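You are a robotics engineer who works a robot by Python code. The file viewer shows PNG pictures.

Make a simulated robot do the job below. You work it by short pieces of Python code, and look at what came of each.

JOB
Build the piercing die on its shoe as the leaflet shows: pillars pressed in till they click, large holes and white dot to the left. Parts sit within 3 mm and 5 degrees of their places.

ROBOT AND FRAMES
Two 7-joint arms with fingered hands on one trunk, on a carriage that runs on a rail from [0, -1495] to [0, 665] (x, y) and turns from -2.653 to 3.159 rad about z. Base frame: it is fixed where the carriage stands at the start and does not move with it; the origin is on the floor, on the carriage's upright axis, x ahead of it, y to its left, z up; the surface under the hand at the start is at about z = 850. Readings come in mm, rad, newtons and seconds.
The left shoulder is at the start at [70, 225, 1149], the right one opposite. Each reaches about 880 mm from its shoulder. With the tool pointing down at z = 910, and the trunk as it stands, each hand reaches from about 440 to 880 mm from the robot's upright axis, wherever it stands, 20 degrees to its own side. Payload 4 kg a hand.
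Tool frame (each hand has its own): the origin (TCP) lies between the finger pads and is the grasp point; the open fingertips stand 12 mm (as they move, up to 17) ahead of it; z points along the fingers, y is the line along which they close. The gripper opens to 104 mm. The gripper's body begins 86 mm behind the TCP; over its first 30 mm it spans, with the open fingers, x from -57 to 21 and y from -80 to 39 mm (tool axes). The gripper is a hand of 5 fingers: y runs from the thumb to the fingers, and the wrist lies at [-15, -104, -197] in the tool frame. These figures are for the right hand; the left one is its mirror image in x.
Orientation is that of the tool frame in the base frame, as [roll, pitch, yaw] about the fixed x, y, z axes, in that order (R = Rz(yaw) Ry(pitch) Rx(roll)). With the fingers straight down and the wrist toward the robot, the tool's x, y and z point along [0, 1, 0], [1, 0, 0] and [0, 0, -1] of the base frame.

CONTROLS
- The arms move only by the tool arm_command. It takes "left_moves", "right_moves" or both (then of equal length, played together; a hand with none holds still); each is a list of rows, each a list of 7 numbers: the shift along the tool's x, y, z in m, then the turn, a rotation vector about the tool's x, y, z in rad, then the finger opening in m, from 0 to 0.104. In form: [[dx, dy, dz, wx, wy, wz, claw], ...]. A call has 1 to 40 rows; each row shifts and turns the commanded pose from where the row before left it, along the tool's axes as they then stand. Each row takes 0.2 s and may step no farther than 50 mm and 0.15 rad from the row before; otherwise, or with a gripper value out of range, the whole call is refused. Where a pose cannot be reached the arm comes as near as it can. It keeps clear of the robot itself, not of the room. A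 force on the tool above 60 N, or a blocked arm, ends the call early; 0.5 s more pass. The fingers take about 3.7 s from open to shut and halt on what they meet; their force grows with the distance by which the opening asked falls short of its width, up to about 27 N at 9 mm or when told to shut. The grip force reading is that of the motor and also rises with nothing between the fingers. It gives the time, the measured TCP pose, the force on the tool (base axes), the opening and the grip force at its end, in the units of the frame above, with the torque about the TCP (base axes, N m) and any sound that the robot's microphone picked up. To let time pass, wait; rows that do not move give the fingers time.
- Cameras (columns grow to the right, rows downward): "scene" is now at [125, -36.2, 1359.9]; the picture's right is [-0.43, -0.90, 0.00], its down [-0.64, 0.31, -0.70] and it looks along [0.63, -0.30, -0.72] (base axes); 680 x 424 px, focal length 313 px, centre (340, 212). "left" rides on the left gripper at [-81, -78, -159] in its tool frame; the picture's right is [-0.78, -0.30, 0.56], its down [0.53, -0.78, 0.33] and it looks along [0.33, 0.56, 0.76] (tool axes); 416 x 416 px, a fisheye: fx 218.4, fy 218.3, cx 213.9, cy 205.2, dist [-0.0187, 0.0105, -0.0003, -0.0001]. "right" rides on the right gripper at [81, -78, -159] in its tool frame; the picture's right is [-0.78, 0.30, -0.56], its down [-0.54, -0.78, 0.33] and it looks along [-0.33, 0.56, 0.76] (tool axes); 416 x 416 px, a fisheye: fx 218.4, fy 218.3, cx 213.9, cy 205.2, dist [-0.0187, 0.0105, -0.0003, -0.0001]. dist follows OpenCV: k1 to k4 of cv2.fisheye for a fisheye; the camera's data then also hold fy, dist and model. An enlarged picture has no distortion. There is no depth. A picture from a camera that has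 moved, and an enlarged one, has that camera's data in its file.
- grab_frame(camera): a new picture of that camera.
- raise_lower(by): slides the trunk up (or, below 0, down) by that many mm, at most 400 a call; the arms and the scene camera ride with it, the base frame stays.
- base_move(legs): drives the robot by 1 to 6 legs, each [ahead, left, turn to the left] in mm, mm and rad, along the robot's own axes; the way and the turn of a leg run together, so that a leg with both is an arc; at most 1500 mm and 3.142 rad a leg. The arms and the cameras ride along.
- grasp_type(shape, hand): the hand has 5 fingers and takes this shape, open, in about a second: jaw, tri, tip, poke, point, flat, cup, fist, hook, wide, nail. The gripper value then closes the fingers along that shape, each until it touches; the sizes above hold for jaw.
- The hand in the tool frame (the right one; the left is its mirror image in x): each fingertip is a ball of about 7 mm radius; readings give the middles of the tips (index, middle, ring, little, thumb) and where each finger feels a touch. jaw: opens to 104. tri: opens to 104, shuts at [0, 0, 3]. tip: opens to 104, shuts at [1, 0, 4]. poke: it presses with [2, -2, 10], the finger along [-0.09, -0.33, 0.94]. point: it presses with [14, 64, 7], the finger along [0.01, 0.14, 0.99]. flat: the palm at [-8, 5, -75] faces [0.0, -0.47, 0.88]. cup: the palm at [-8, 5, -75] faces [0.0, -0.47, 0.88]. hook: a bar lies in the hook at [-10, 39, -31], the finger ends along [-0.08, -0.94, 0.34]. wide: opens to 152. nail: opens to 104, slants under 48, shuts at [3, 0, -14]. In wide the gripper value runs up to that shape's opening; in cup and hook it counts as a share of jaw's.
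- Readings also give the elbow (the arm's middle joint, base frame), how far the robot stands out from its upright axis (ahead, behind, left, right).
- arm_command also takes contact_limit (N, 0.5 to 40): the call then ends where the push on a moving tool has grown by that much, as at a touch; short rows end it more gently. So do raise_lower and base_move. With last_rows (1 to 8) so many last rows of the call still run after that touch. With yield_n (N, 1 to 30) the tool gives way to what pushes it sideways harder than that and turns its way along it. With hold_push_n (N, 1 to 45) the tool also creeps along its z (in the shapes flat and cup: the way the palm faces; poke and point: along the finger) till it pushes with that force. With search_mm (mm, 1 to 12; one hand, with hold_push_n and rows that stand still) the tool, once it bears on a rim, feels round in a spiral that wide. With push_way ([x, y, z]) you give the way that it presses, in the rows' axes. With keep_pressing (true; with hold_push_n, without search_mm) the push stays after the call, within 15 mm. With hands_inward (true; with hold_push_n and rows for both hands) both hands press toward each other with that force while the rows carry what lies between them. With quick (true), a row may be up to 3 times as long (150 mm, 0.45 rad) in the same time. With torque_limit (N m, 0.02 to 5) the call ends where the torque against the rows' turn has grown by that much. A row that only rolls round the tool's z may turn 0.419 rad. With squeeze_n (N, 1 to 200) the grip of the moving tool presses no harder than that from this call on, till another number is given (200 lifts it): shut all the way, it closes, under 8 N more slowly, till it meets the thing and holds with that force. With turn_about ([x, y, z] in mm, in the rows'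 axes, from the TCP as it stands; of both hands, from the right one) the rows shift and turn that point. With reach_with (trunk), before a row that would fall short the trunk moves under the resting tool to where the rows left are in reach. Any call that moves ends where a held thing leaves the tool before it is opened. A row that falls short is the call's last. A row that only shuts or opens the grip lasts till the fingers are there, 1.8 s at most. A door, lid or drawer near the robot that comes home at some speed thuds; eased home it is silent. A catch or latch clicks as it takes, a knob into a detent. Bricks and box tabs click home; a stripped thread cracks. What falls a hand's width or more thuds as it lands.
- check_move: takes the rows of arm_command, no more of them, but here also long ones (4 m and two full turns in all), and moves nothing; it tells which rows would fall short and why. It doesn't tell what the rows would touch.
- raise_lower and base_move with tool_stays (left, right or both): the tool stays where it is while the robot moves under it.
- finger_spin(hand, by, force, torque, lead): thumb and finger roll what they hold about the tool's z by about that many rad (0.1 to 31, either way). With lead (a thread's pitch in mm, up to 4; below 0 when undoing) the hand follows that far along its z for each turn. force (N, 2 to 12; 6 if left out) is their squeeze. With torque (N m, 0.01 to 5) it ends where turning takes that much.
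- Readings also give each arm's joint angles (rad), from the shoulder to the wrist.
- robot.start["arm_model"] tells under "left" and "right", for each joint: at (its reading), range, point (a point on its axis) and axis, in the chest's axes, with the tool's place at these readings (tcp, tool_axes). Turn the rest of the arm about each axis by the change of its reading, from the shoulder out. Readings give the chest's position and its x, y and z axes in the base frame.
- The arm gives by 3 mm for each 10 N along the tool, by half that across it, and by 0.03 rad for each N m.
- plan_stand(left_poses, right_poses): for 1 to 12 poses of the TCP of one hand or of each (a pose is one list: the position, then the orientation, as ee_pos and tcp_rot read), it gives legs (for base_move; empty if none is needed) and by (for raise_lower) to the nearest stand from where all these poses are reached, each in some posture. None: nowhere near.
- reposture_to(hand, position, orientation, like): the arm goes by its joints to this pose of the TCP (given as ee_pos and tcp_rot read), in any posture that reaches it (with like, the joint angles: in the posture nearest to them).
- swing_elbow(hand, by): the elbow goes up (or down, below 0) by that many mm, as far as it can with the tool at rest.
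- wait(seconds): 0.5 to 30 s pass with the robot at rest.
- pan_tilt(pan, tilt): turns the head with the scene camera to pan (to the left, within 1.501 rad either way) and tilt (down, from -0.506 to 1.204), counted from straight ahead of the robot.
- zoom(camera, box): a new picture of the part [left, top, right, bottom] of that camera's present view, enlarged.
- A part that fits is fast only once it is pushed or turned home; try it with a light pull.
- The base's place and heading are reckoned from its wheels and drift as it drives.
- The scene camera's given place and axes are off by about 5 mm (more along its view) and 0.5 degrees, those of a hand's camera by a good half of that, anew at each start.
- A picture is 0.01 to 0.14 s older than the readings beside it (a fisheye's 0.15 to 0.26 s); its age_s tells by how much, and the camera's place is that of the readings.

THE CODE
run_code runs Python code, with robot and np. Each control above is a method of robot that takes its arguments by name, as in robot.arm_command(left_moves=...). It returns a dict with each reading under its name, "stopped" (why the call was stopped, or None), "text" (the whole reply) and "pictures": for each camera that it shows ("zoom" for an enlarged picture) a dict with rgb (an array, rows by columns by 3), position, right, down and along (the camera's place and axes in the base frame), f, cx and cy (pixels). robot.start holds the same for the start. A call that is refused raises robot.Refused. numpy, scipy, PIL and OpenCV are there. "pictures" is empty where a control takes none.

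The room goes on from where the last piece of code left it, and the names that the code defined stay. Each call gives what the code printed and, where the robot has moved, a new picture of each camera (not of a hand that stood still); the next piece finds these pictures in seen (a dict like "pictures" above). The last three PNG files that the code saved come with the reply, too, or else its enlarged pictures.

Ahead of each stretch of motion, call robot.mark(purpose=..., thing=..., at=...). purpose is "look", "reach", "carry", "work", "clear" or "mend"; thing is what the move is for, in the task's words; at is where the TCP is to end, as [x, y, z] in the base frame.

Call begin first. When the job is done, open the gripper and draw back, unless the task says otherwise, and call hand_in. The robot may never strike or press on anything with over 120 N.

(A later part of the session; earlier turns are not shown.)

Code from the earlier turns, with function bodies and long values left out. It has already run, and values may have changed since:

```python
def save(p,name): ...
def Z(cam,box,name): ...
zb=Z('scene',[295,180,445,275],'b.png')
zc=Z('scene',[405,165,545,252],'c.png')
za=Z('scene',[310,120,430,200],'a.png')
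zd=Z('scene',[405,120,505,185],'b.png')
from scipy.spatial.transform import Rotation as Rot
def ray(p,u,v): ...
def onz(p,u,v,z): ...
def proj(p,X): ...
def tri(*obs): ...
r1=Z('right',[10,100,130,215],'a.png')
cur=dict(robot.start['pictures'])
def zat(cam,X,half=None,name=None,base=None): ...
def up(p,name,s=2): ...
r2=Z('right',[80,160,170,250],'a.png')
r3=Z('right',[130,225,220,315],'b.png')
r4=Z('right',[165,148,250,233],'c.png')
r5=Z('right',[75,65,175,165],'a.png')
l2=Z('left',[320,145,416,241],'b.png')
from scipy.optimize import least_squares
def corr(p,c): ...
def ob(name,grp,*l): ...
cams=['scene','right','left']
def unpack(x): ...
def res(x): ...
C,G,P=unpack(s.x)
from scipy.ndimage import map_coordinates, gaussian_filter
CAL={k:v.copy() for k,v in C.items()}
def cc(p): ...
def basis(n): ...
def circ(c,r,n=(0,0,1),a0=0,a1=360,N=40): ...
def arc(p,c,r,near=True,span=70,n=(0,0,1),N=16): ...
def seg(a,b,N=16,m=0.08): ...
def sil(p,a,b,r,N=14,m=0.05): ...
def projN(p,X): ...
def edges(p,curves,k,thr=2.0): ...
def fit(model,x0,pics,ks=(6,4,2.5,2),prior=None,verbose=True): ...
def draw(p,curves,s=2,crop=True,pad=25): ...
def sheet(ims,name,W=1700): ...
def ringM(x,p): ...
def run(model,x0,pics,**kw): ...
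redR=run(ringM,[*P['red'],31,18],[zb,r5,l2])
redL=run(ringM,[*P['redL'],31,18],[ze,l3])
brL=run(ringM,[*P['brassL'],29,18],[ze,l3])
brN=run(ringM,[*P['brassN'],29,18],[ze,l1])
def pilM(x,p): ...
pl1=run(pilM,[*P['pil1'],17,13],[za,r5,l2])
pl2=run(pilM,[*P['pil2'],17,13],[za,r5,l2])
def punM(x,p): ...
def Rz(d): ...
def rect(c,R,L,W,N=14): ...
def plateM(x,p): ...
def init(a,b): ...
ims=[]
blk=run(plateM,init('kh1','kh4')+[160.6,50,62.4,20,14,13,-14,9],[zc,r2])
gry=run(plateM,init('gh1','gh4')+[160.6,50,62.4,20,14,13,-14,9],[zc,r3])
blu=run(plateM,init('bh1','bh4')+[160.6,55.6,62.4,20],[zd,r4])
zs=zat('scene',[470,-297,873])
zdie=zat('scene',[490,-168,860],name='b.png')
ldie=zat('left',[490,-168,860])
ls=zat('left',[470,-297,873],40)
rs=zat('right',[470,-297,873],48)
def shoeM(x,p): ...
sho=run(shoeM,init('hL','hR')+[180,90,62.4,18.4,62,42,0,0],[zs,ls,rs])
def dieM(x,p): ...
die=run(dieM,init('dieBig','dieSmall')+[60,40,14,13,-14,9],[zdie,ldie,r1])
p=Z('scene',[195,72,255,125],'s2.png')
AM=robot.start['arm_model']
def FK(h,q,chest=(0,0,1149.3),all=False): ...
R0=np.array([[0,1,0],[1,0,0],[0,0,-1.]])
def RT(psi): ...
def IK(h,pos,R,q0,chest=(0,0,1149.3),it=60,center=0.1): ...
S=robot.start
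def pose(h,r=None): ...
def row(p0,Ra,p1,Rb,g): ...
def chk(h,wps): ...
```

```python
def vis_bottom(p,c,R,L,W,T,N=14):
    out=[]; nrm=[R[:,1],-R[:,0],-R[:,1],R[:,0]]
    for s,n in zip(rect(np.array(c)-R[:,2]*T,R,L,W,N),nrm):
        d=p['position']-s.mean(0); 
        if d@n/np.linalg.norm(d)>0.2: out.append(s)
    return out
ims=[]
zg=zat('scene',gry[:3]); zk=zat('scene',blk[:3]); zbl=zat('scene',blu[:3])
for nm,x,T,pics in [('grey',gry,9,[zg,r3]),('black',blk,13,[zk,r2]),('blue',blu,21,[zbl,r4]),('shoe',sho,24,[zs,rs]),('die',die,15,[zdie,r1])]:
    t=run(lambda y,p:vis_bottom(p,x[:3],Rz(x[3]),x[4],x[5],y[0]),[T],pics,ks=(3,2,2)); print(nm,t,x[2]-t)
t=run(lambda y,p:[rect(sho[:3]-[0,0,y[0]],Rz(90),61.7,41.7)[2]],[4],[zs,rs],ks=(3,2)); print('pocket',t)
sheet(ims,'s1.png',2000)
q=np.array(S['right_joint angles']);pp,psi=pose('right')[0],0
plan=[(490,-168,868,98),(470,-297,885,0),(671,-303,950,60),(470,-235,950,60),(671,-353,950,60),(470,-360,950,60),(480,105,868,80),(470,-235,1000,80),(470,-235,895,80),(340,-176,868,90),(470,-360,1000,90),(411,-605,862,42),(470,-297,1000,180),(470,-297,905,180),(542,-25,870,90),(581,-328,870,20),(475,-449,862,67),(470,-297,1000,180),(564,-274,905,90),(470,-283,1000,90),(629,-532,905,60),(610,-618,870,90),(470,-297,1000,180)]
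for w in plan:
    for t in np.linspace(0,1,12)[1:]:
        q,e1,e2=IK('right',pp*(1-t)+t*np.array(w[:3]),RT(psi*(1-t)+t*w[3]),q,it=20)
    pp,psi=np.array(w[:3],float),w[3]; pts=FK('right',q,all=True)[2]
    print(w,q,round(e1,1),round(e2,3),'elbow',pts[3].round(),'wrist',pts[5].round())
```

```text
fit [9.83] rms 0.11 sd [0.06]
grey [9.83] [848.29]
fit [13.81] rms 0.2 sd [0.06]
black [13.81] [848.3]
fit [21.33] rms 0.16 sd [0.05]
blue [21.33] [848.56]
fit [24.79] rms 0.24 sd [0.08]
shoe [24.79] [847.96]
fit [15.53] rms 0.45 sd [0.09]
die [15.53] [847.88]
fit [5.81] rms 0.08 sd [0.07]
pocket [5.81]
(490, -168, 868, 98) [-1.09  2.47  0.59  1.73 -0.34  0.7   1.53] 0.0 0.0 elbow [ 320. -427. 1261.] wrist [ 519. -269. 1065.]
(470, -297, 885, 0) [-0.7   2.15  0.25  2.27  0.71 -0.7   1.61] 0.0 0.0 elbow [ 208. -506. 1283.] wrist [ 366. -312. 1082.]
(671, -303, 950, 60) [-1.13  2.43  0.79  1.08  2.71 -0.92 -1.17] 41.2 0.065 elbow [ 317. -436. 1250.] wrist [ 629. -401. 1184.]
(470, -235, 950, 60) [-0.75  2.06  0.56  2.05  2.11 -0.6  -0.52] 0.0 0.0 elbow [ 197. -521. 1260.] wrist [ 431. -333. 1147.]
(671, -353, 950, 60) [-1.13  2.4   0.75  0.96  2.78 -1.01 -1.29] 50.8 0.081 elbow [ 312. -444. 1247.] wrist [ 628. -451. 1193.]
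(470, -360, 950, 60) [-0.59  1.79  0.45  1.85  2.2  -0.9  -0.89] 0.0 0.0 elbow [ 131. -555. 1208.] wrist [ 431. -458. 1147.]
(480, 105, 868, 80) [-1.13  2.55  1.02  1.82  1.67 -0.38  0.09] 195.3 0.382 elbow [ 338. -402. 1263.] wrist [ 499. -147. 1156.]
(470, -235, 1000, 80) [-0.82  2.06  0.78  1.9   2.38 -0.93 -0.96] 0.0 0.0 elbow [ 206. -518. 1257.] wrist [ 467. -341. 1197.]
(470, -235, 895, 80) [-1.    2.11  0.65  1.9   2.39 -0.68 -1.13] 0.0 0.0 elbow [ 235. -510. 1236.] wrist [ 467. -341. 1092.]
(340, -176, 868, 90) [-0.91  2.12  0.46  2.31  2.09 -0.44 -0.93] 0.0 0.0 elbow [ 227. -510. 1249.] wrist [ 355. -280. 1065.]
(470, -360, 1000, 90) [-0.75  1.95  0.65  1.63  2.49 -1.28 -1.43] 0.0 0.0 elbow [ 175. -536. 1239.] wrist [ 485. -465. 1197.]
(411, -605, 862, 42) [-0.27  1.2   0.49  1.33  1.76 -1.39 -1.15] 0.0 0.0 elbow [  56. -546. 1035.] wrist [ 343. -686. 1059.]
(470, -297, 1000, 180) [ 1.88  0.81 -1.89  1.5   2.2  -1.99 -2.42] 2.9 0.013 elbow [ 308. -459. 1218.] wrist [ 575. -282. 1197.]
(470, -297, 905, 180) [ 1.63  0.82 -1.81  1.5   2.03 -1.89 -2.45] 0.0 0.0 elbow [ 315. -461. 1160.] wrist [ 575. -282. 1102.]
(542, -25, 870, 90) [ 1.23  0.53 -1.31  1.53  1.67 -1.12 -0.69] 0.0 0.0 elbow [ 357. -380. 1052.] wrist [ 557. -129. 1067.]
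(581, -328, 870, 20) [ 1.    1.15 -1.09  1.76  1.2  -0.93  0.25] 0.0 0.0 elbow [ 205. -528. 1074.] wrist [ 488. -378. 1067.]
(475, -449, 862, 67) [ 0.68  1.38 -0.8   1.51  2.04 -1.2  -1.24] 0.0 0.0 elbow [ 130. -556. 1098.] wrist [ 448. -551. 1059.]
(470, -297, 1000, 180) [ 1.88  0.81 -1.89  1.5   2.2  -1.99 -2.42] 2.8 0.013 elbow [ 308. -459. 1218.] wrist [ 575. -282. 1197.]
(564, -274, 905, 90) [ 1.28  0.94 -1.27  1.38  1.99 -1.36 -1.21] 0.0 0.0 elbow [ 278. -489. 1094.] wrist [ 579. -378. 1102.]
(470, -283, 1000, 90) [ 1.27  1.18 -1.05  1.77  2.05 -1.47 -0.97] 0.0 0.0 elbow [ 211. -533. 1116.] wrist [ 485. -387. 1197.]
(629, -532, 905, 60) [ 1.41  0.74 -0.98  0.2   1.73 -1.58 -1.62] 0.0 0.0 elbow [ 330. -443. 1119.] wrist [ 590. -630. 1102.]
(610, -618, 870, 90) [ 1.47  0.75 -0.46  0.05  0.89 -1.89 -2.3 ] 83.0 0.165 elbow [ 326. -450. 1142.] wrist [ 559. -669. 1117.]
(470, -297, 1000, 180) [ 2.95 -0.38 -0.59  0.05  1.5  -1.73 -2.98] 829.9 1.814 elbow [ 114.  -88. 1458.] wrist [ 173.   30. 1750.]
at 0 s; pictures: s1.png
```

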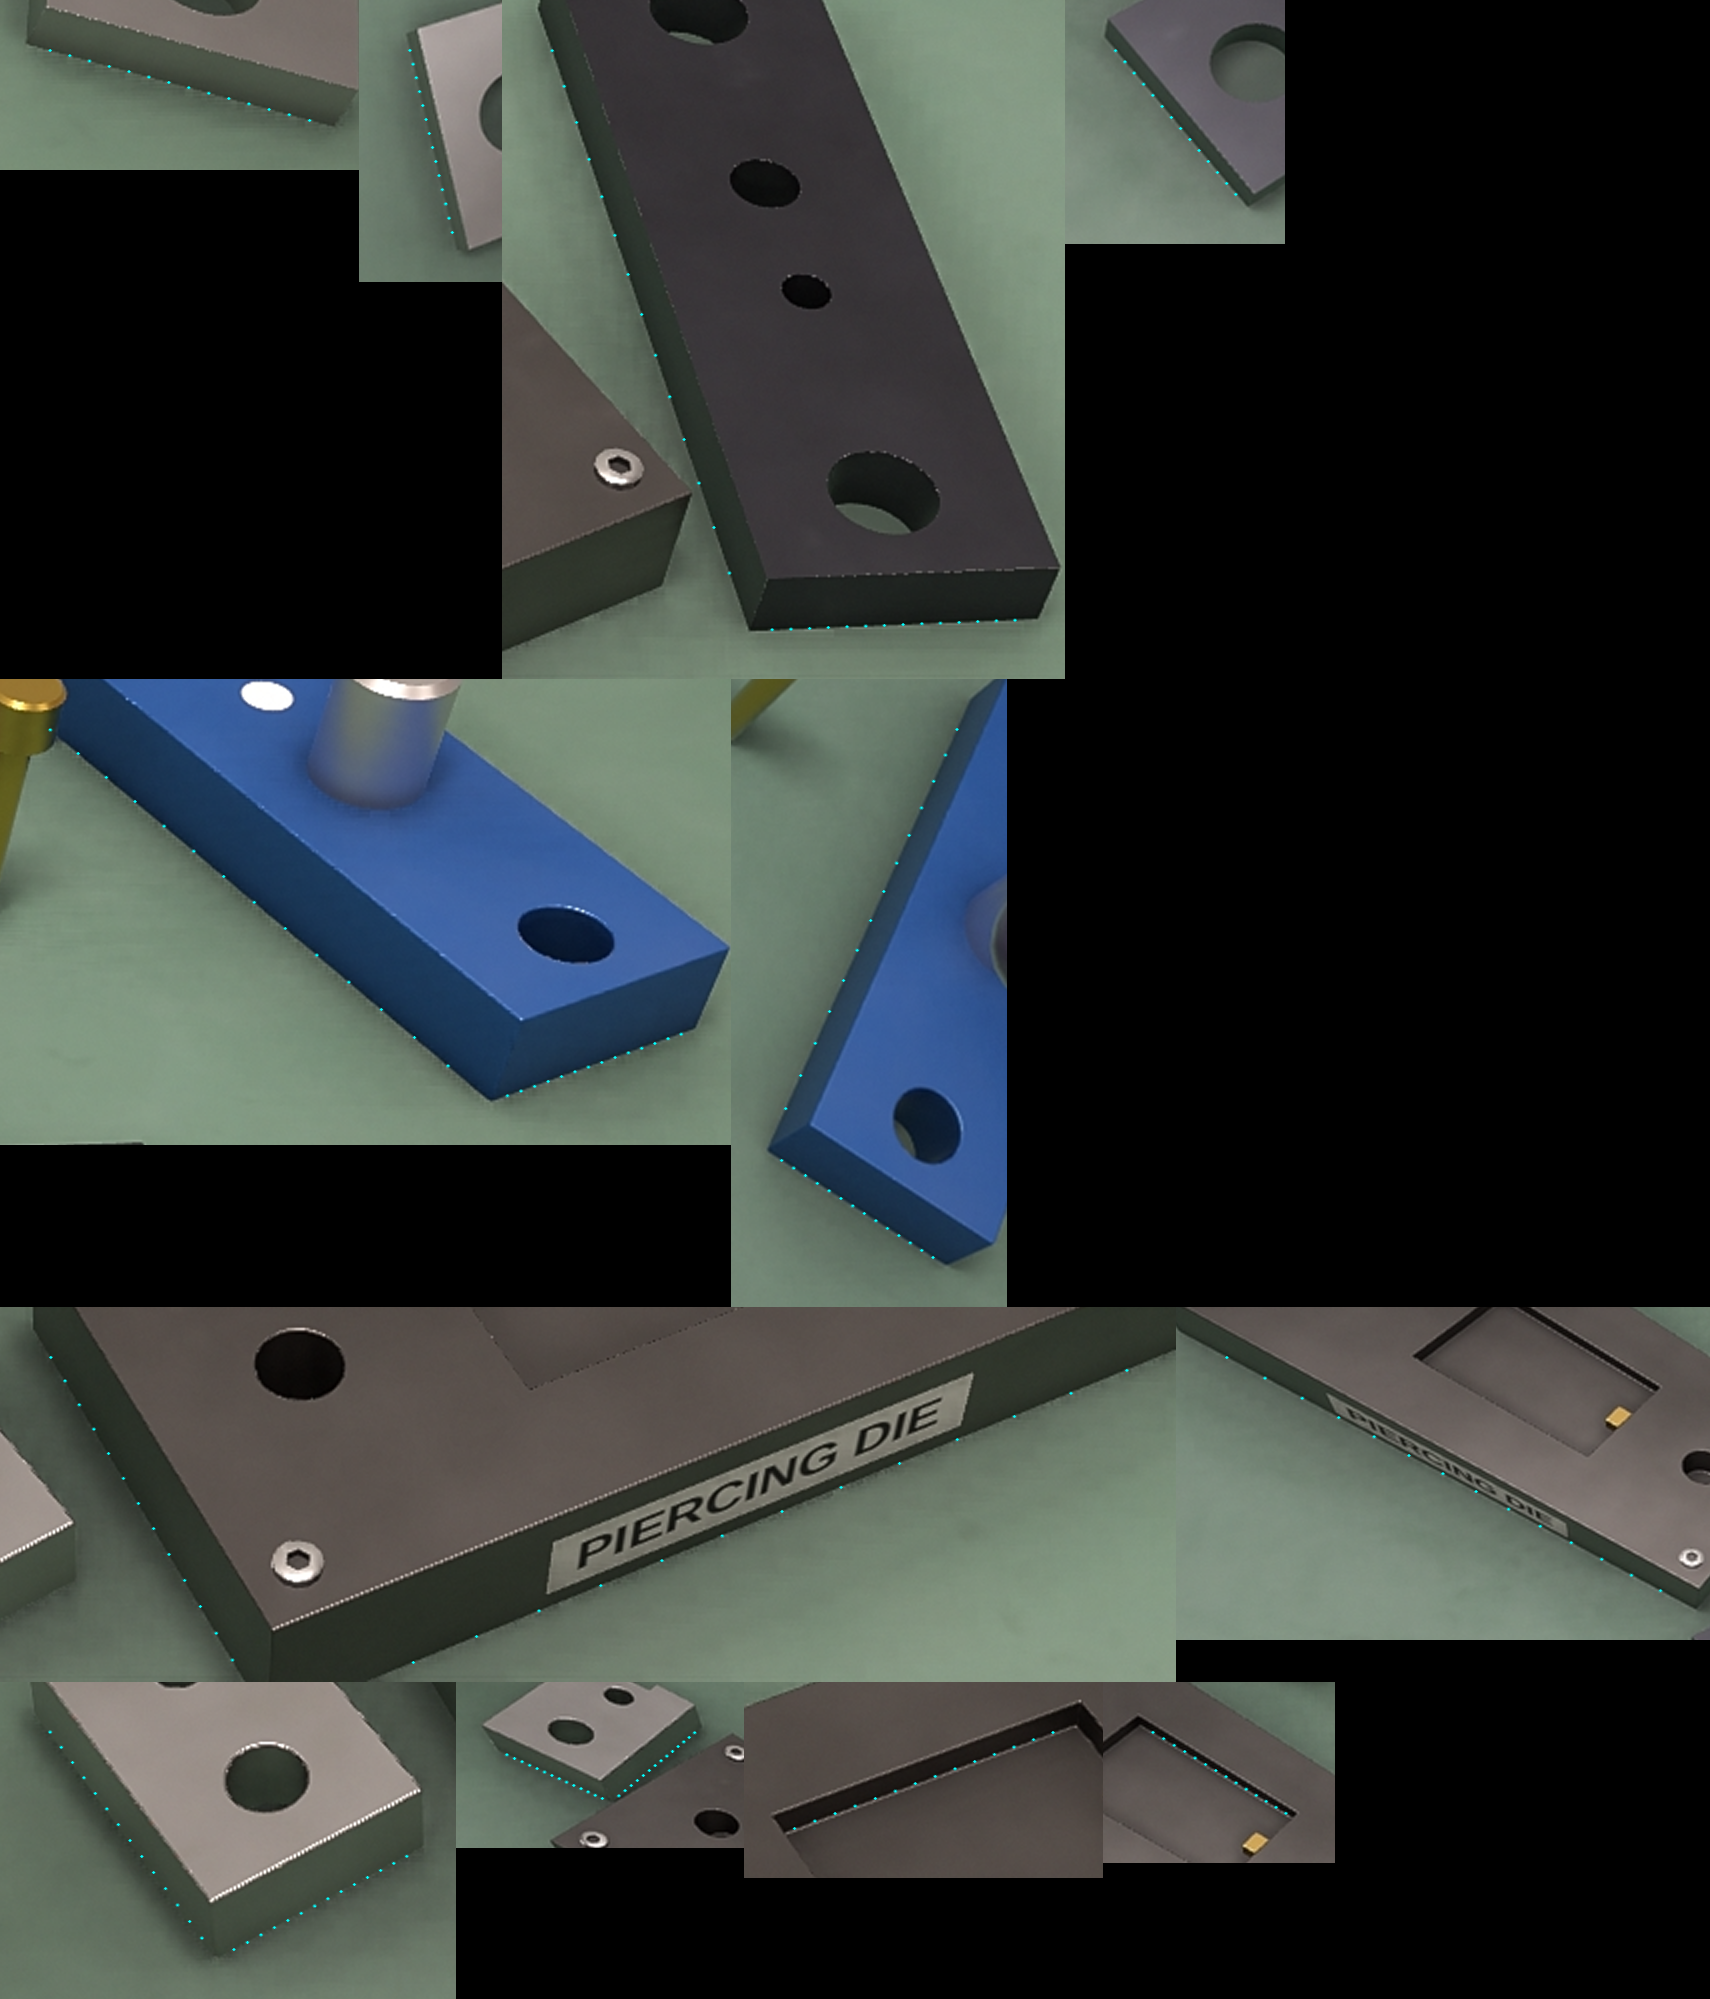

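```python
def c1(h,w): print(chk(h,w).split('\n')[0])
A=[(490,-168,960,98),(490,-168,868,98),(490,-168,930,98),(470,-297,930,0),(470,-297,885,0),(470,-297,1000,0)]
for ps in (0,30,60,90):
    print(ps); c1('right',A+[(671,-303,1010,ps),(671,-303,950,ps),(671,-303,1030,ps),(470,-235,1030,ps),(470,-235,945,ps),(470,-235,1010,ps),(671,-353,1010,ps),(671,-353,950,ps),(671,-353,1030,ps),(470,-360,1030,ps),(470,-360,945,ps)])
for ps in (45,70,90):
    print('rings',ps); c1('right',[(470,-360,1000,30),(480,105,960,ps),(480,105,868,ps),(470,-235,1000,ps),(470,-235,895,ps),(470,-235,1000,ps),(340,-176,930,ps),(340,-176,868,ps),(470,-360,1000,ps),(470,-360,895,ps),(470,-360,1000,ps),(411,-605,930,42),(411,-605,862,42),(411,-605,1000,42),(470,-297,1000,180),(470,-297,905,180)])
c1('right',[(475,-449,930,67),(475,-449,862,67),(475,-449,1000,67),(470,-297,1000,180),(470,-297,935,180),(470,-297,1010,180),(564,-274,1000,90),(564,-274,910,90),(470,-283,1020,90),(629,-532,1000,30),(629,-532,910,30)])
for ps in (0,30,45,60,90):
    print('blue',ps); c1('right',[(610,-618,960,ps),(610,-618,890,ps),(610,-618,1000,ps),(470,-297,1030,ps+90),(470,-297,990,ps+90)])
```

```text
0
every row is in reach
30
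every row is in reach
60
right hand would fall short: row 14 (row 14: joint 1, 5 at its end (1 is at the shoulder); short by 11.0 mm and 0.0 rad; another posture of the arm reaches the last pose; with reach_with the robot looks for a place from which the rows are in reach)
90
right hand would fall short: row 7, 8, 9, 13, 14, 15 (row 7: joint 1, 2, 5 at its end (1 is at the shoulder); short by 16.0 mm and 0.122 rad; another posture of the arm reaches the last pose; with reach_with the robot looks for a place from which the rows are in reach)
rings 45
right hand would fall short: row 2, 3, 4, 7, 8 (row 2: joint 2, 7 at its end (1 is at the shoulder); short by 329.0 mm and 0.175 rad; another posture of the arm reaches the last pose; with reach_with the robot looks for a place from which the rows are in reach)
rings 70
right hand would fall short: row 2, 3, 4 (row 2: joint 2, 7 at its end (1 is at the shoulder); short by 257.0 mm and 0.384 rad; another posture of the arm reaches the last pose; with reach_with the robot looks for a place from which the rows are in reach)
rings 90
right hand would fall short: row 2, 3, 4 (row 2: joint 1, 2, 7 at its end (1 is at the shoulder); short by 115.0 mm and 0.262 rad; another posture of the arm reaches the last pose; with reach_with the robot looks for a place from which the rows are in reach)
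every row is in reach
blue 0
every row is in reach
blue 30
right hand would fall short: row 1, 2, 3 (row 1: joint 1 at its end (1 is at the shoulder); short by 6.0 mm and 0.017 rad; another posture of the arm reaches the last pose; with reach_with the robot looks for a place from which the rows are in reach)
blue 45
right hand would fall short: row 1, 2, 3, 4 (row 1: joint 1 at its end (1 is at the shoulder); short by 28.0 mm and 0.07 rad; another posture of the arm reaches the last pose; with reach_with the robot looks for a place from which the rows are in reach)
blue 60
right hand would fall short: row 1, 2, 3, 4 (row 1: joint 1 at its end (1 is at the shoulder); short by 48.0 mm and 0.175 rad; another posture of the arm reaches the last pose; with reach_with the robot looks for a place from which the rows are in reach)
blue 90
right hand would fall short: row 1, 2, 3, 4 (row 1: joint 1 at its end (1 is at the shoulder); short by 77.0 mm and 0.401 rad; another posture of the arm reaches the last pose; with reach_with the robot looks for a place from which the rows are in reach)
at 0 s; pictures: scene
```

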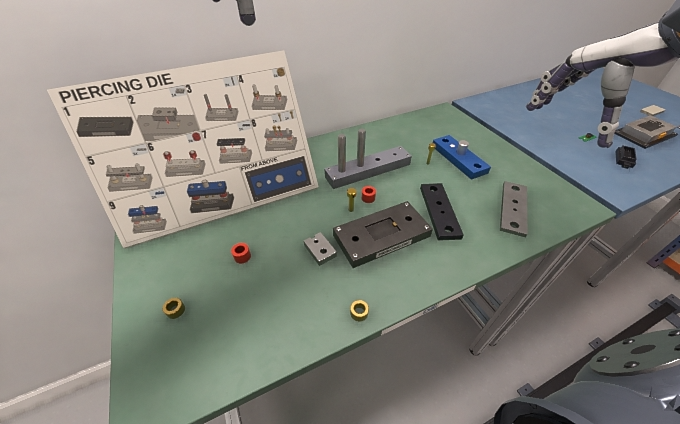

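```python
from scipy.spatial.transform import Slerp
S=dict(robot.start); GRIP={'left':104.,'right':104.}; LOG=[]
def psi_of(R): return float(np.degrees(np.arctan2(R[1,1],R[0,1])))
def upd(r,hs=(),full=False):
    S.update({k:v for k,v in r.items() if k!='pictures'}); 
    for k,v in r['pictures'].items():
        if k!='zoom': v['cam']=k; cur[k]=v
    LOG.append({k:v for k,v in r.items() if k!='pictures'})
    if full: print(r['text'])
    known=('time_s','left_','right_','trunk travel','robot x','stands out','chest ','head pan')
    ex=[l for l in r['text'].split('\n') if not l.startswith(known)]
    print('t',r.get('time_s'),'stopped',r['stopped'],ex,'chest',r.get('chest position'))
    for h in hs:
        p,R=pose(h); print(h,p,'psi %.2f'%psi_of(R),'zaxis',(R[:2,2]*1000).round(),'F',S[h+'_ft_force'],'T',S[h+'_wrist_torque'],'w',S[h+'_grip_width'],'gf',S[h+'_gripper_force']); print('  tips',S[h+'_fingertips'],[(k,v) for k,v in r.items() if k.startswith(h) and k not in robot.start])
    return r
def path(h,wps,v=42,w=0.13,blend=40,g=None,ramp=2.5,n=None,start=None):
    p0,Ra=start or pose(h); Ps=[p0];Rs=[Ra]; last=psi_of(Ra)
    if h=='right' and last<-90: last+=360
    if h=='left' and last>90: last-=360
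    A=[np.r_[p0,last,Rot.from_matrix(Ra@RT(last).T).as_rotvec()[:2]]]
    for x in wps: A.append(np.r_[x[:3],x[3] if len(x)>3 else A[-1][3],x[4:6] if len(x)>4 else [0,0]].astype(float))
    A=np.array(A); pts=[A[0]]
    for i in range(1,len(A)-1):
        d0=np.linalg.norm(A[i,:3]-A[i-1,:3]);d1=np.linalg.norm(A[i+1,:3]-A[i,:3]); b=blend[i-1] if hasattr(blend,'__len__') else blend
        a=A[i]+(A[i-1]-A[i])*min(0.5,b/max(d0,1e-6)); c=A[i]+(A[i+1]-A[i])*min(0.5,b/max(d1,1e-6))
        for t in np.linspace(0,1,12): pts.append((1-t)**2*a+2*t*(1-t)*A[i]+t*t*c)
    pts.append(A[-1]); pts=np.array(pts); d=np.diff(pts,axis=0)
    s=np.r_[0,np.cumsum(np.maximum(np.linalg.norm(d[:,:3],axis=1)/v,np.hypot(np.radians(d[:,3]),np.linalg.norm(d[:,4:],axis=1))/w)+1e-9)]
    def prof(N): k=np.arange(N)+0.5; return np.minimum(1,np.minimum(k,N-k)/ramp)
    N=1
    while prof(N).sum()<s[-1]: N+=1
    N=max(N,n or 0); u=np.cumsum(prof(N)); u=u/u[-1]*s[-1]
    Q=np.array([np.interp(u,s,pts[:,j]) for j in range(6)]).T; rows=[]; p,R=p0,Ra
    for i,x in enumerate(Q):
        R1=Rot.from_rotvec([x[4],x[5],0]).as_matrix()@RT(x[3]); gg=GRIP[h] if g is None else (g(x) if callable(g) else g)
        rows.append(row(p,R,x[:3],R1,gg)); p,R=x[:3],R1
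    return rows
def send(h,rows,full=False,**kw):
    for i in range(0,len(rows),40):
        r=robot.arm_command(**{h+'_moves':rows[i:i+40]},**kw); GRIP[h]=rows[i:i+40][-1][6]*1000
        if r['stopped']: break
    return upd(r,[h],full)
def go(h,wps,v=42,w=0.13,blend=40,g=None,ramp=2.5,full=False,check=True,**kw):
    rows=path(h,wps,v,w,blend,g,ramp)
    if check:
        t=robot.check_move(**{h+'_moves':rows[:40]})['text'].split('\n')[0]
        if 'every row' not in t: raise RuntimeError(t)
    print(len(rows),'rows'); return send(h,rows,full,**kw)
VIEWS=[dict(p=zs),dict(p=ls),dict(p=rs)]
robot.mark(purpose='reach',thing='die block',at=[490,-168,868])
upd(robot.grasp_type(shape='tri',hand='left'),['left'])
go('left',[(490,-168,915,8)],g=76,full=True)
```

```text
t 0.9 stopped None [] chest [-0.2, 0.1, 1149.3]
left [ 551.8 -111.7 1263.5] psi -0.05 zaxis [-2. -2.] F [0.8, -0.5, -0.7] T [0.02, 0.05, -0.01] w 102.0 gf 0.0
  tips [[-7.5, 58.1, 2.2], [9.0, 58.8, 5.1], [24.8, -8.1, -49.8], [36.2, -8.8, -54.0], [0.0, -58.8, 2.6]] []
11 rows
time_s: 3.6
left_ee_pos: [490.2, -168.4, 914.4]
left_tcp_rot: [3.137, -0.002, 1.712]
left_ft_force: [0.0, 0.8, 0.2]
left_wrist_torque: [0.03, -0.01, -0.03]
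left_grip_width: 75.0
left_gripper_force: 0.0
left_shape: tri
left_fingertips: [[-9.0, 45.1, 4.7], [9.5, 44.2, 4.3], [24.2, -7.0, -55.8], [37.0, -8.4, -60.5], [-0.1, -45.9, 2.8]]
left_joint angles: [1.545, -0.159, -1.655, 1.529, 0.922, -1.663, 1.827]
left_elbow: [402.4, 152.7, 1137.3]
right_ee_pos: [369.2, -531.1, 1106.2]
right_tcp_rot: [3.141, 0.0, 1.573]
right_ft_force: [-1.0, 0.1, 0.1]
right_wrist_torque: [0.02, 0.0, -0.03]
right_grip_width: 103.6
right_gripper_force: 0.0
right_shape: jaw
right_fingertips: [[6.2, 57.3, 2.8], [-9.7, 59.1, 3.7], [-27.3, 58.5, 0.0], [-42.6, 57.2, -19.4], [-0.5, -58.7, 2.5]]
right_joint angles: [0.344, 2.562, -0.757, 1.939, -0.316, 0.602, 2.499]
right_elbow: [-10.7, -422.5, 1415.4]
left joints allow a turn about the tool's z of: [2.967, -0.698]
trunk travel left (down, up): [-644.0, 296.0]
robot x, y, heading: [0.5, 0.5, 0.001]
stands out: [562.0, 228.0, 885.0, 1715.0]
chest position: [0.3, 0.4, 1146.3]
chest axes: [[1.0, 0.0, -0.0001], [0.0, 1.0, -0.0001], [0.0001, 0.0001, 1.0]]
head pan, tilt: [-0.45, 0.798]
t 3.6 stopped None ["left joints allow a turn about the tool's z of: [2.967, -0.698]"] chest [0.3, 0.4, 1146.3]
left [ 490.2 -168.4  914.4] psi 8.09 zaxis [4. 3.] F [0.0, 0.8, 0.2] T [0.03, -0.01, -0.03] w 75.0 gf 0.0
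  tips [[-9.0, 45.1, 4.7], [9.5, 44.2, 4.3], [24.2, -7.0, -55.8], [37.0, -8.4, -60.5], [-0.1, -45.9, 2.8]] [("left joints allow a turn about the tool's z of", [2.967, -0.698])]
at 4 s; pictures: scene, left
```

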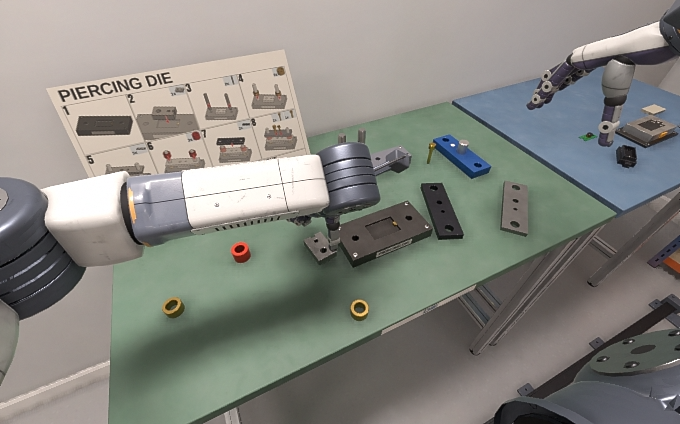

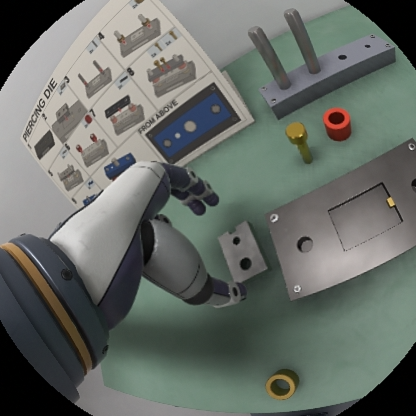

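```python
ims=[]
def rackM(x,p):
    c=x[:3];R=Rz(x[3]);e=R[:,0]
    r=rect(c,R,x[4],x[5],24)
    return r+[circ(c+e*x[6],x[7]/2,N=24),circ(c+e*x[8],x[9]/2,N=24)]
rck=run(rackM,[671,-378,876.5,90,220.8,50.2,-25.1,12.6,-75.3,8.6],[za,r5,l2])
W={'shoe':lambda p:shoeM(sho,p)+vis_bottom(p,sho[:3],Rz(sho[3]),sho[4],sho[5],24.8),'rack':lambda p:rackM(rck,p),'die':lambda p:dieM(die,p),'black':lambda p:plateM(blk,p),'grey':lambda p:plateM(gry,p),'blue':lambda p:plateM(blu,p),
 'redR':lambda p:ringM(redR,p)[:2],'redL':lambda p:ringM(redL,p)[:2],'brL':lambda p:ringM(brL,p)[:2],'brN':lambda p:ringM(brN,p)[:2],'pil1':lambda p:pilM(pl1,p),'pil2':lambda p:pilM(pl2,p)}
def fresh(cam):
    p=robot.grab_frame(camera=cam)['pictures'][cam]; p['cam']=cam; cur[cam]=p; return p
def zpts(cam,X,pad=4,minw=None,base=None):
    b=base or cc(cur[cam]); u=projN(b,np.array(X,float).reshape(-1,3)); H,Wd=b['rgb'].shape[:2]
    a=u.min(0)-pad; c=u.max(0)+pad; m=(a+c)/2; hw=np.maximum((c-a)/2,np.array([Wd,H])/12 if minw is None else minw)
    a=np.maximum(m-hw,0); c=np.minimum(m+hw,[Wd,H])
    p=robot.zoom(camera=cam,box=[float(a[0]),float(a[1]),float(c[0]),float(c[1])])['pictures']['zoom']; p['cam']=cam; return p
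PNP=[]
def pnp(cam,groups,x0=None,ks=(12,6,3,2),keep=True,show=True):
    b=fresh(cam); pics=[]
    for g in groups:
        g=[g] if isinstance(g,str) else g
        cv=sum([W[n](cc(b)) for n in g],[]); p=zpts(cam,np.vstack(cv)); p['cv']=cv; pics.append(p)
    x=np.array(CAL[cam] if x0 is None else x0,float); xp=x.copy()
    for k in ks:
        D=[]
        for p in pics:
            if 'sm' not in p: p['sm']=gaussian_filter(p['rgb'].astype(float),(0.7,0.7,0))
            D.append(edges(corr(p,x),p['cv'],k))
        def rr(x):
            r=np.concatenate([(((projN(corr(p,x),np.vstack(p['cv']))-E)*Nn).sum(1))[ok] for p,(E,Nn,ok) in zip(pics,D)])
            return np.r_[np.sign(r)*np.sqrt(2*np.log1p(0.5*(r/(0.2*k))**2))*0.2*k,(x-xp)/[4,4,4,8,8,8]]
        s=least_squares(rr,x); x=s.x
    cov=np.linalg.inv(s.jac.T@s.jac)*1.5**2
    print('pnp',cam,x,'rms %.2f'%np.sqrt(np.mean(s.fun**2)),'sd',np.sqrt(np.diag(cov)))
    if show: ims.extend(draw(corr(p,x),p['cv']) for p in pics)
    if keep: PNP.append(dict(cam=cam,p={k:b[k] for k in('position','right','down','along')},x=x,cov=cov,t=S['time_s']))
    return x
for c in cams: PNP.append(dict(cam=c,p={k:robot.start['pictures'][c][k] for k in('position','right','down','along')},x=CAL[c].copy(),cov=np.diag([.3,.3,.3,.5,.5,.5])**2,t=0))
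ims=[]
xl=pnp('left',['shoe','die',['rack','pil1','pil2','redR'],'brN'])
xs=pnp('scene',['shoe','black','grey','blue','brL','redL','brN'],show=False)
xr=pnp('right',['shoe','black','grey','rack'],show=False)
sheet(ims,'s1.png')
```

```text
fit [ 670.95 -378.12  876.2    90.    221.12   50.42  -25.15   12.92  -75.4     8.85] rms 0.11 sd [0.06 0.04 0.06 0.03 0.07 0.08 0.07 0.09 0.07 0.09]
pnp left [ 2.79  3.21  2.74  0.8  -0.48  3.07] rms 0.37 sd [0.23 0.17 0.14 0.62 1.11 0.41]
pnp scene [ 2.66  1.93 11.9  -2.29 -5.97 -0.58] rms 0.29 sd [0.25 0.25 0.14 0.41 0.35 0.18]
pnp right [ 3.33 -1.11 -3.28 -4.09 -2.84 -0.59] rms 0.20 sd [0.43 0.39 0.21 0.75 0.98 0.44]
at 4 s; pictures: s1.png
```

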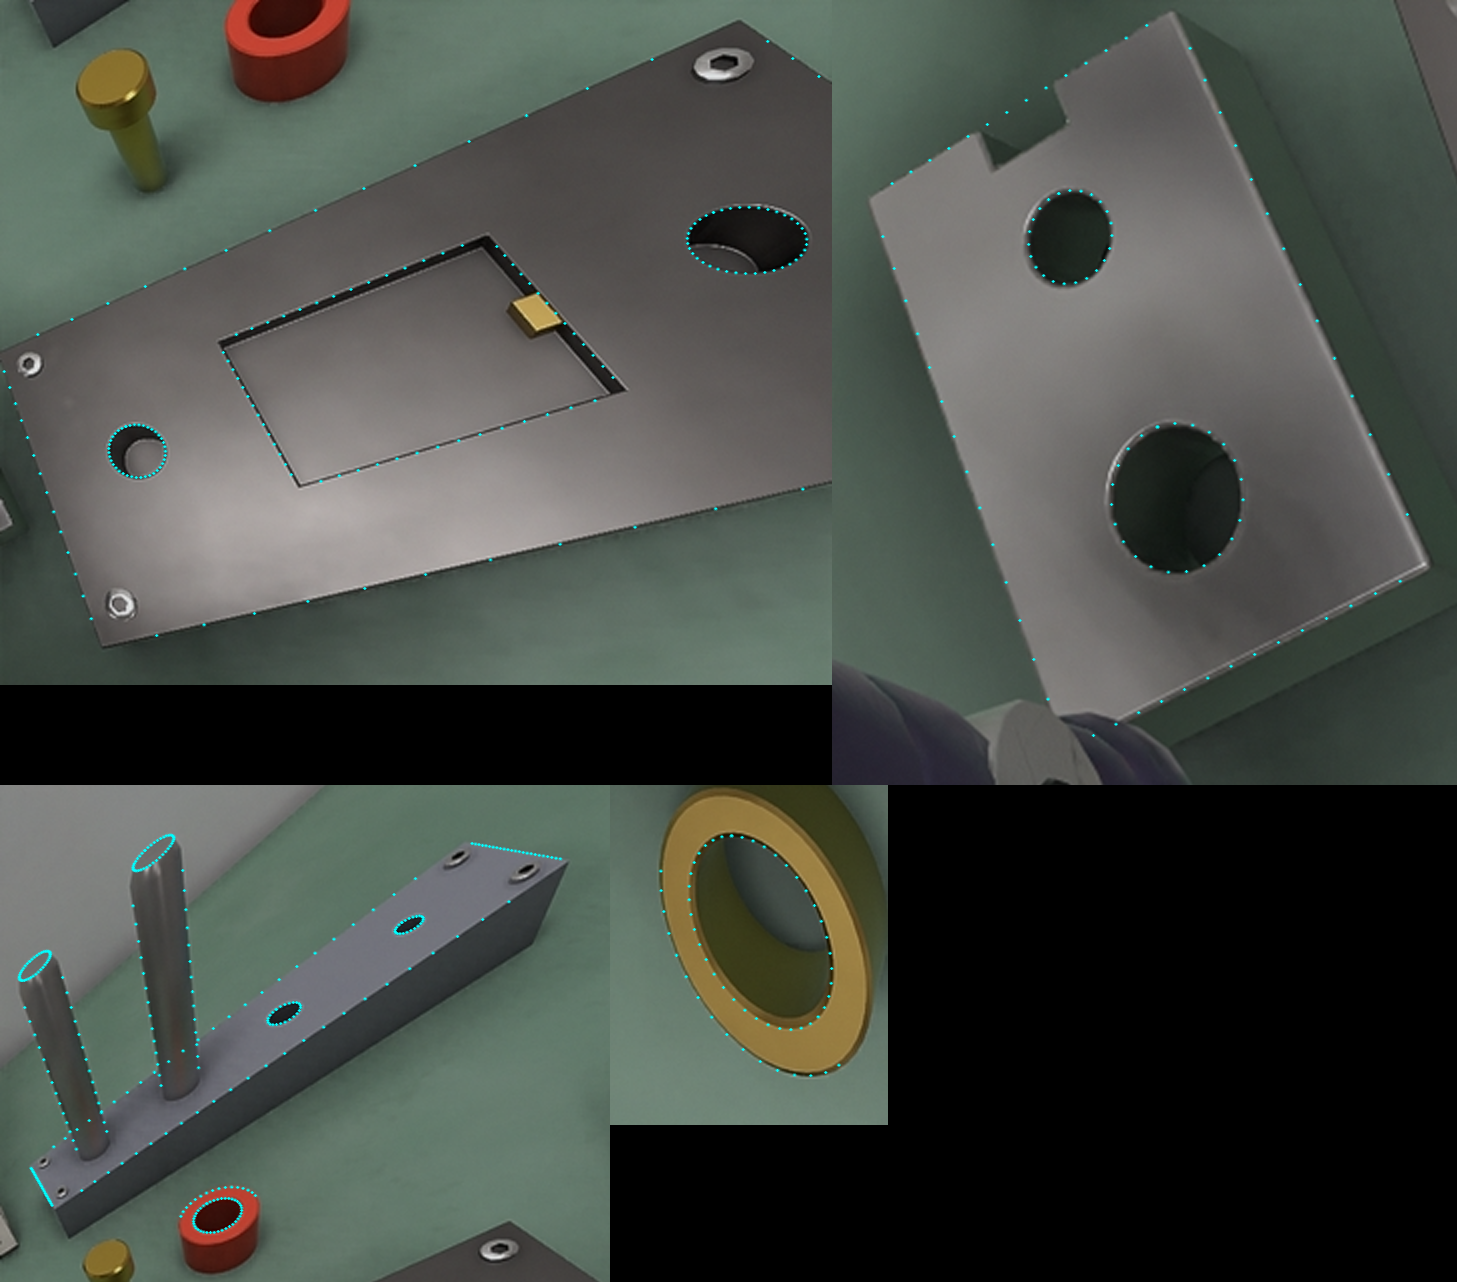

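```python
C0=np.array([470,-297.6,848.2]); HE=np.r_[0,0,1.5,0,0,0,-4.5,np.concatenate([CAL[c] for c in cams])]
def toR(X,he=None):
    he=HE if he is None else he
    return C0+(1+he[6]/1000)*Rot.from_rotvec(he[3:6]/1000).apply(np.array(X,float)[...,:3]-C0)+he[:3]
def toM(X): return C0+Rot.from_rotvec(HE[3:6]/1000).inv().apply(np.array(X,float)-C0-HE[:3])/(1+HE[6]/1000)
def Rc(p): return np.array([p['right'],p['down'],p['along']]).T
def handeye(verbose=True):
    global HE
    def rs_(he):
        out=[]
        for v in PNP:
            i=cams.index(v['cam']); a=corr(v['p'],v['x']); b=corr(v['p'],he[7+6*i:13+6*i])
            out.append(np.r_[Rc(b).T@(toR(a['position'],he)-b['position']),1000*Rot.from_matrix(Rc(b).T@Rot.from_rotvec(he[3:6]/1000).as_matrix()@Rc(a)).as_rotvec()])
        return out
    Ls=[np.linalg.inv(np.linalg.cholesky(v['cov']+np.diag([.5,.5,.5,1.2,1.2,1.2])**2)) for v in PNP]
    def rr(he): return np.r_[np.concatenate([L@e for L,e in zip(Ls,rs_(he))]),(he[2]-1.8)/1.0,he[3:5]/0.7,(he[6]+4.5)/1.0,he[7:13]/[4,4,8,7,7,7],he[13:19]/[2,2,3,4,4,4],he[19:25]/[2,2,3,4,4,4]]
    s=least_squares(rr,HE); HE=s.x; sd=np.sqrt(np.diag(np.linalg.inv(s.jac.T@s.jac)))
    if verbose:
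        print('T',HE[:7],'sd',sd[:7]); print('mounts',HE[7:].reshape(3,6)); 
        for v,e in list(zip(PNP,rs_(HE)))[-6:]: print(v['cam'],v['t'],e)
def pred(p):
    i=cams.index(p['cam']); b=corr(p,HE[7+6*i:13+6*i]); n=corr(p,np.zeros(6))
    return np.r_[Rc(n).T@(toM(b['position'])-n['position']),1000*Rot.from_matrix(Rc(n).T@Rot.from_rotvec(-HE[3:6]/1000).as_matrix()@Rc(b)).as_rotvec()]
def rc(p):
    i=cams.index(p['cam']); return corr(p,HE[7+6*i:13+6*i])
handeye()
CAL['left']=xl;CAL['scene']=xs;CAL['right']=xr
print('die',toR(die[:3]),'shoe',toR(sho[:3]))
def tipsW(h):
    p,R=pose(h); return p+np.array(S[h+'_fingertips'])@R.T
def tipcurves(h,p,r=7): return [circ(t,r,p['position']-t,N=24) for t in tipsW(h)[[0,1,4]]]
ims=[]
for cam in('left','right','scene'):
    p=rc(zpts(cam,tipsW('left')[[0,1,4]],pad=18)); ims.append(draw(p,tipcurves('left',p),pad=60))
sheet(ims,'s1.png')
```

```text
T [-0.3   1.3   1.93  0.16 -0.42  0.56 -5.16] sd [1.5  1.42 0.87 0.65 0.65 2.46 0.89]
mounts [[ 2.41  1.69 13.18 -2.02 -6.49 -0.8 ]
 [ 1.5  -2.18 -3.37 -2.75 -2.34 -0.45]
 [ 0.78  2.98  2.54  0.82 -0.28  2.08]]
scene 0 [ 0.02  0.08  0.01 -0.11 -0.11 -0.08]
right 0 [-0.05 -0.05 -0.1   0.1   0.    0.24]
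left 0 [-0.79 -0.4   0.07  0.45 -0.02 -0.35]
left 3.6 [ 0.78  0.55 -0.05 -0.02 -0.69  0.47]
scene 3.6 [ 0.03 -0.03  0.05  0.03 -0.11  0.05]
right 3.6 [ 0.3  -0.26  0.   -0.66 -0.58 -0.34]
die [ 489.65 -167.04  865.29] shoe [ 469.62 -296.33  874.55]
at 4 s; pictures: s1.png
```

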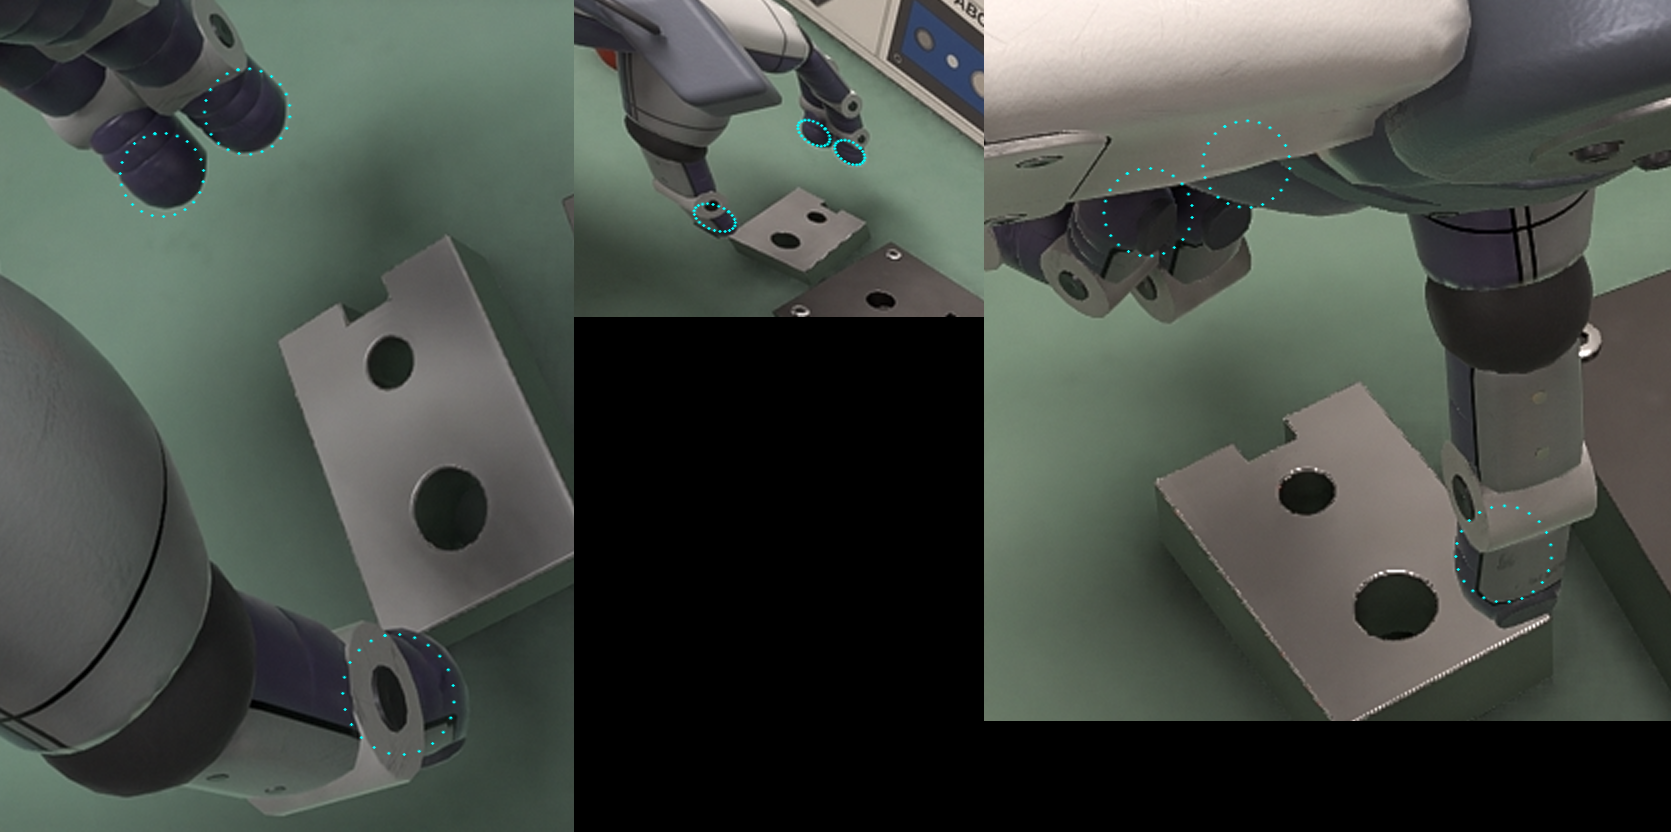

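```python
def grip(h,g,n=1,**kw):
    return send(h,[[0,0,0,0,0,0,g/1000]]*n,**kw)
robot.mark(purpose='reach',thing='die block',at=[489.7,-167,865.5])
go('left',[(489.7,-167,865.5,8)],v=12,g=72,contact_limit=6)
if not S['stopped']: grip('left',0,2,squeeze_n=15,full=True)
```

```text
7 rows
t 6.2 stopped None ["left joints allow a turn about the tool's z of: [2.967, -0.524]"] chest [-0.3, -0.3, 1149.6]
left [ 491.9 -165.   866.2] psi 7.98 zaxis [2. 2.] F [0.2, 0.5, -0.9] T [0.0, 0.01, 0.02] w 71.8 gf 0.1
  tips [[-9.0, 43.3, 3.8], [8.8, 43.5, 4.3], [24.2, -7.0, -55.8], [35.9, -8.2, -61.9], [-0.1, -43.7, 2.8]] [("left joints allow a turn about the tool's z of", [2.967, -0.524])]
time_s: 9.6
left_ee_pos: [492.0, -164.9, 866.3]
left_tcp_rot: [3.137, -0.002, 1.71]
left_ft_force: [-0.8, -0.2, 0.2]
left_mean force: [0.1, -0.07, 0.06]
left_wrist_torque: [0.01, 0.0, 0.01]
left_grip_width: 0.0
left_gripper_force: 3.2
left_shape: tri
left_fingertips: [[-8.1, 1.7, 3.5], [8.5, 2.0, 2.5], [25.4, -6.9, -57.9], [36.5, -7.8, -65.1], [-0.4, -5.1, 2.0]]
left_joint angles: [1.374, -0.148, -1.635, 1.508, 0.745, -1.676, 1.787]
left_elbow: [397.3, 152.9, 1082.1]
right_ee_pos: [369.2, -531.4, 1106.4]
right_tcp_rot: [3.141, 0.0, 1.571]
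right_ft_force: [0.4, 0.0, 0.5]
right_mean force: [-0.05, -0.04, 0.08]
right_wrist_torque: [0.0, 0.02, 0.03]
right_grip_width: 103.6
right_gripper_force: 0.0
right_shape: jaw
right_fingertips: [[6.2, 57.3, 2.8], [-9.7, 59.1, 3.7], [-27.3, 58.5, 0.0], [-42.6, 57.2, -19.4], [-0.5, -58.7, 2.5]]
right_joint angles: [0.344, 2.56, -0.759, 1.943, -0.316, 0.597, 2.498]
right_elbow: [-10.4, -425.6, 1414.7]
left joints allow a turn about the tool's z of: [2.967, -0.524]
trunk travel left (down, up): [-644.0, 296.0]
robot x, y, heading: [0.5, 0.5, 0.001]
stands out: [535.0, 228.0, 885.0, 1715.0]
chest position: [-0.3, -0.3, 1149.6]
chest axes: [[1.0, 0.0, 0.0], [0.0, 1.0, 0.0], [0.0, 0.0, 1.0]]
head pan, tilt: [-0.45, 0.798]
t 9.6 stopped None ["left joints allow a turn about the tool's z of: [2.967, -0.524]"] chest [-0.3, -0.3, 1149.6]
left [ 492.  -164.9  866.3] psi 7.98 zaxis [4. 3.] F [-0.8, -0.2, 0.2] T [0.01, 0.0, 0.01] w 0.0 gf 3.2
  tips [[-8.1, 1.7, 3.5], [8.5, 2.0, 2.5], [25.4, -6.9, -57.9], [36.5, -7.8, -65.1], [-0.4, -5.1, 2.0]] [('left_mean force', [0.1, -0.07, 0.06]), ("left joints allow a turn about the tool's z of", [2.967, -0.524])]
at 10 s; pictures: scene, left
```

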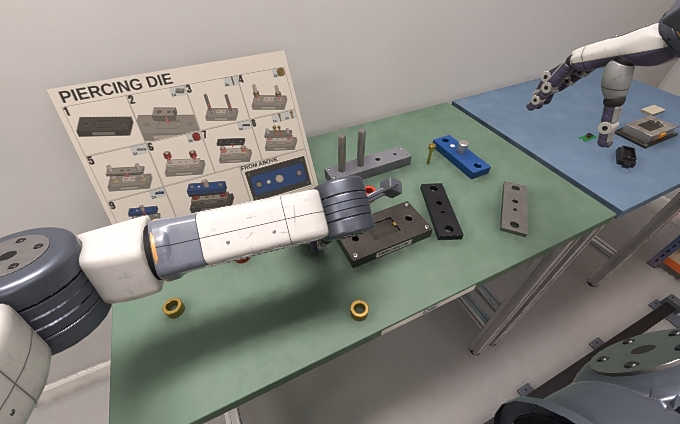

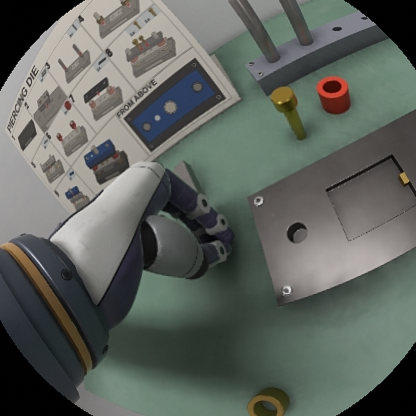

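```python
ims=[]
for cam in('left','right','scene'):
    fresh(cam); p=zpts(cam,[[440,-100,850],[550,-100,850],[550,-200,850],[440,-200,850],[490,-160,900]],pad=5); ims.append(draw(p,[],crop=False)); globals()['v_'+cam]=p
sheet(ims,'s1.png')
```

```text
at 10 s; pictures: s1.png
```

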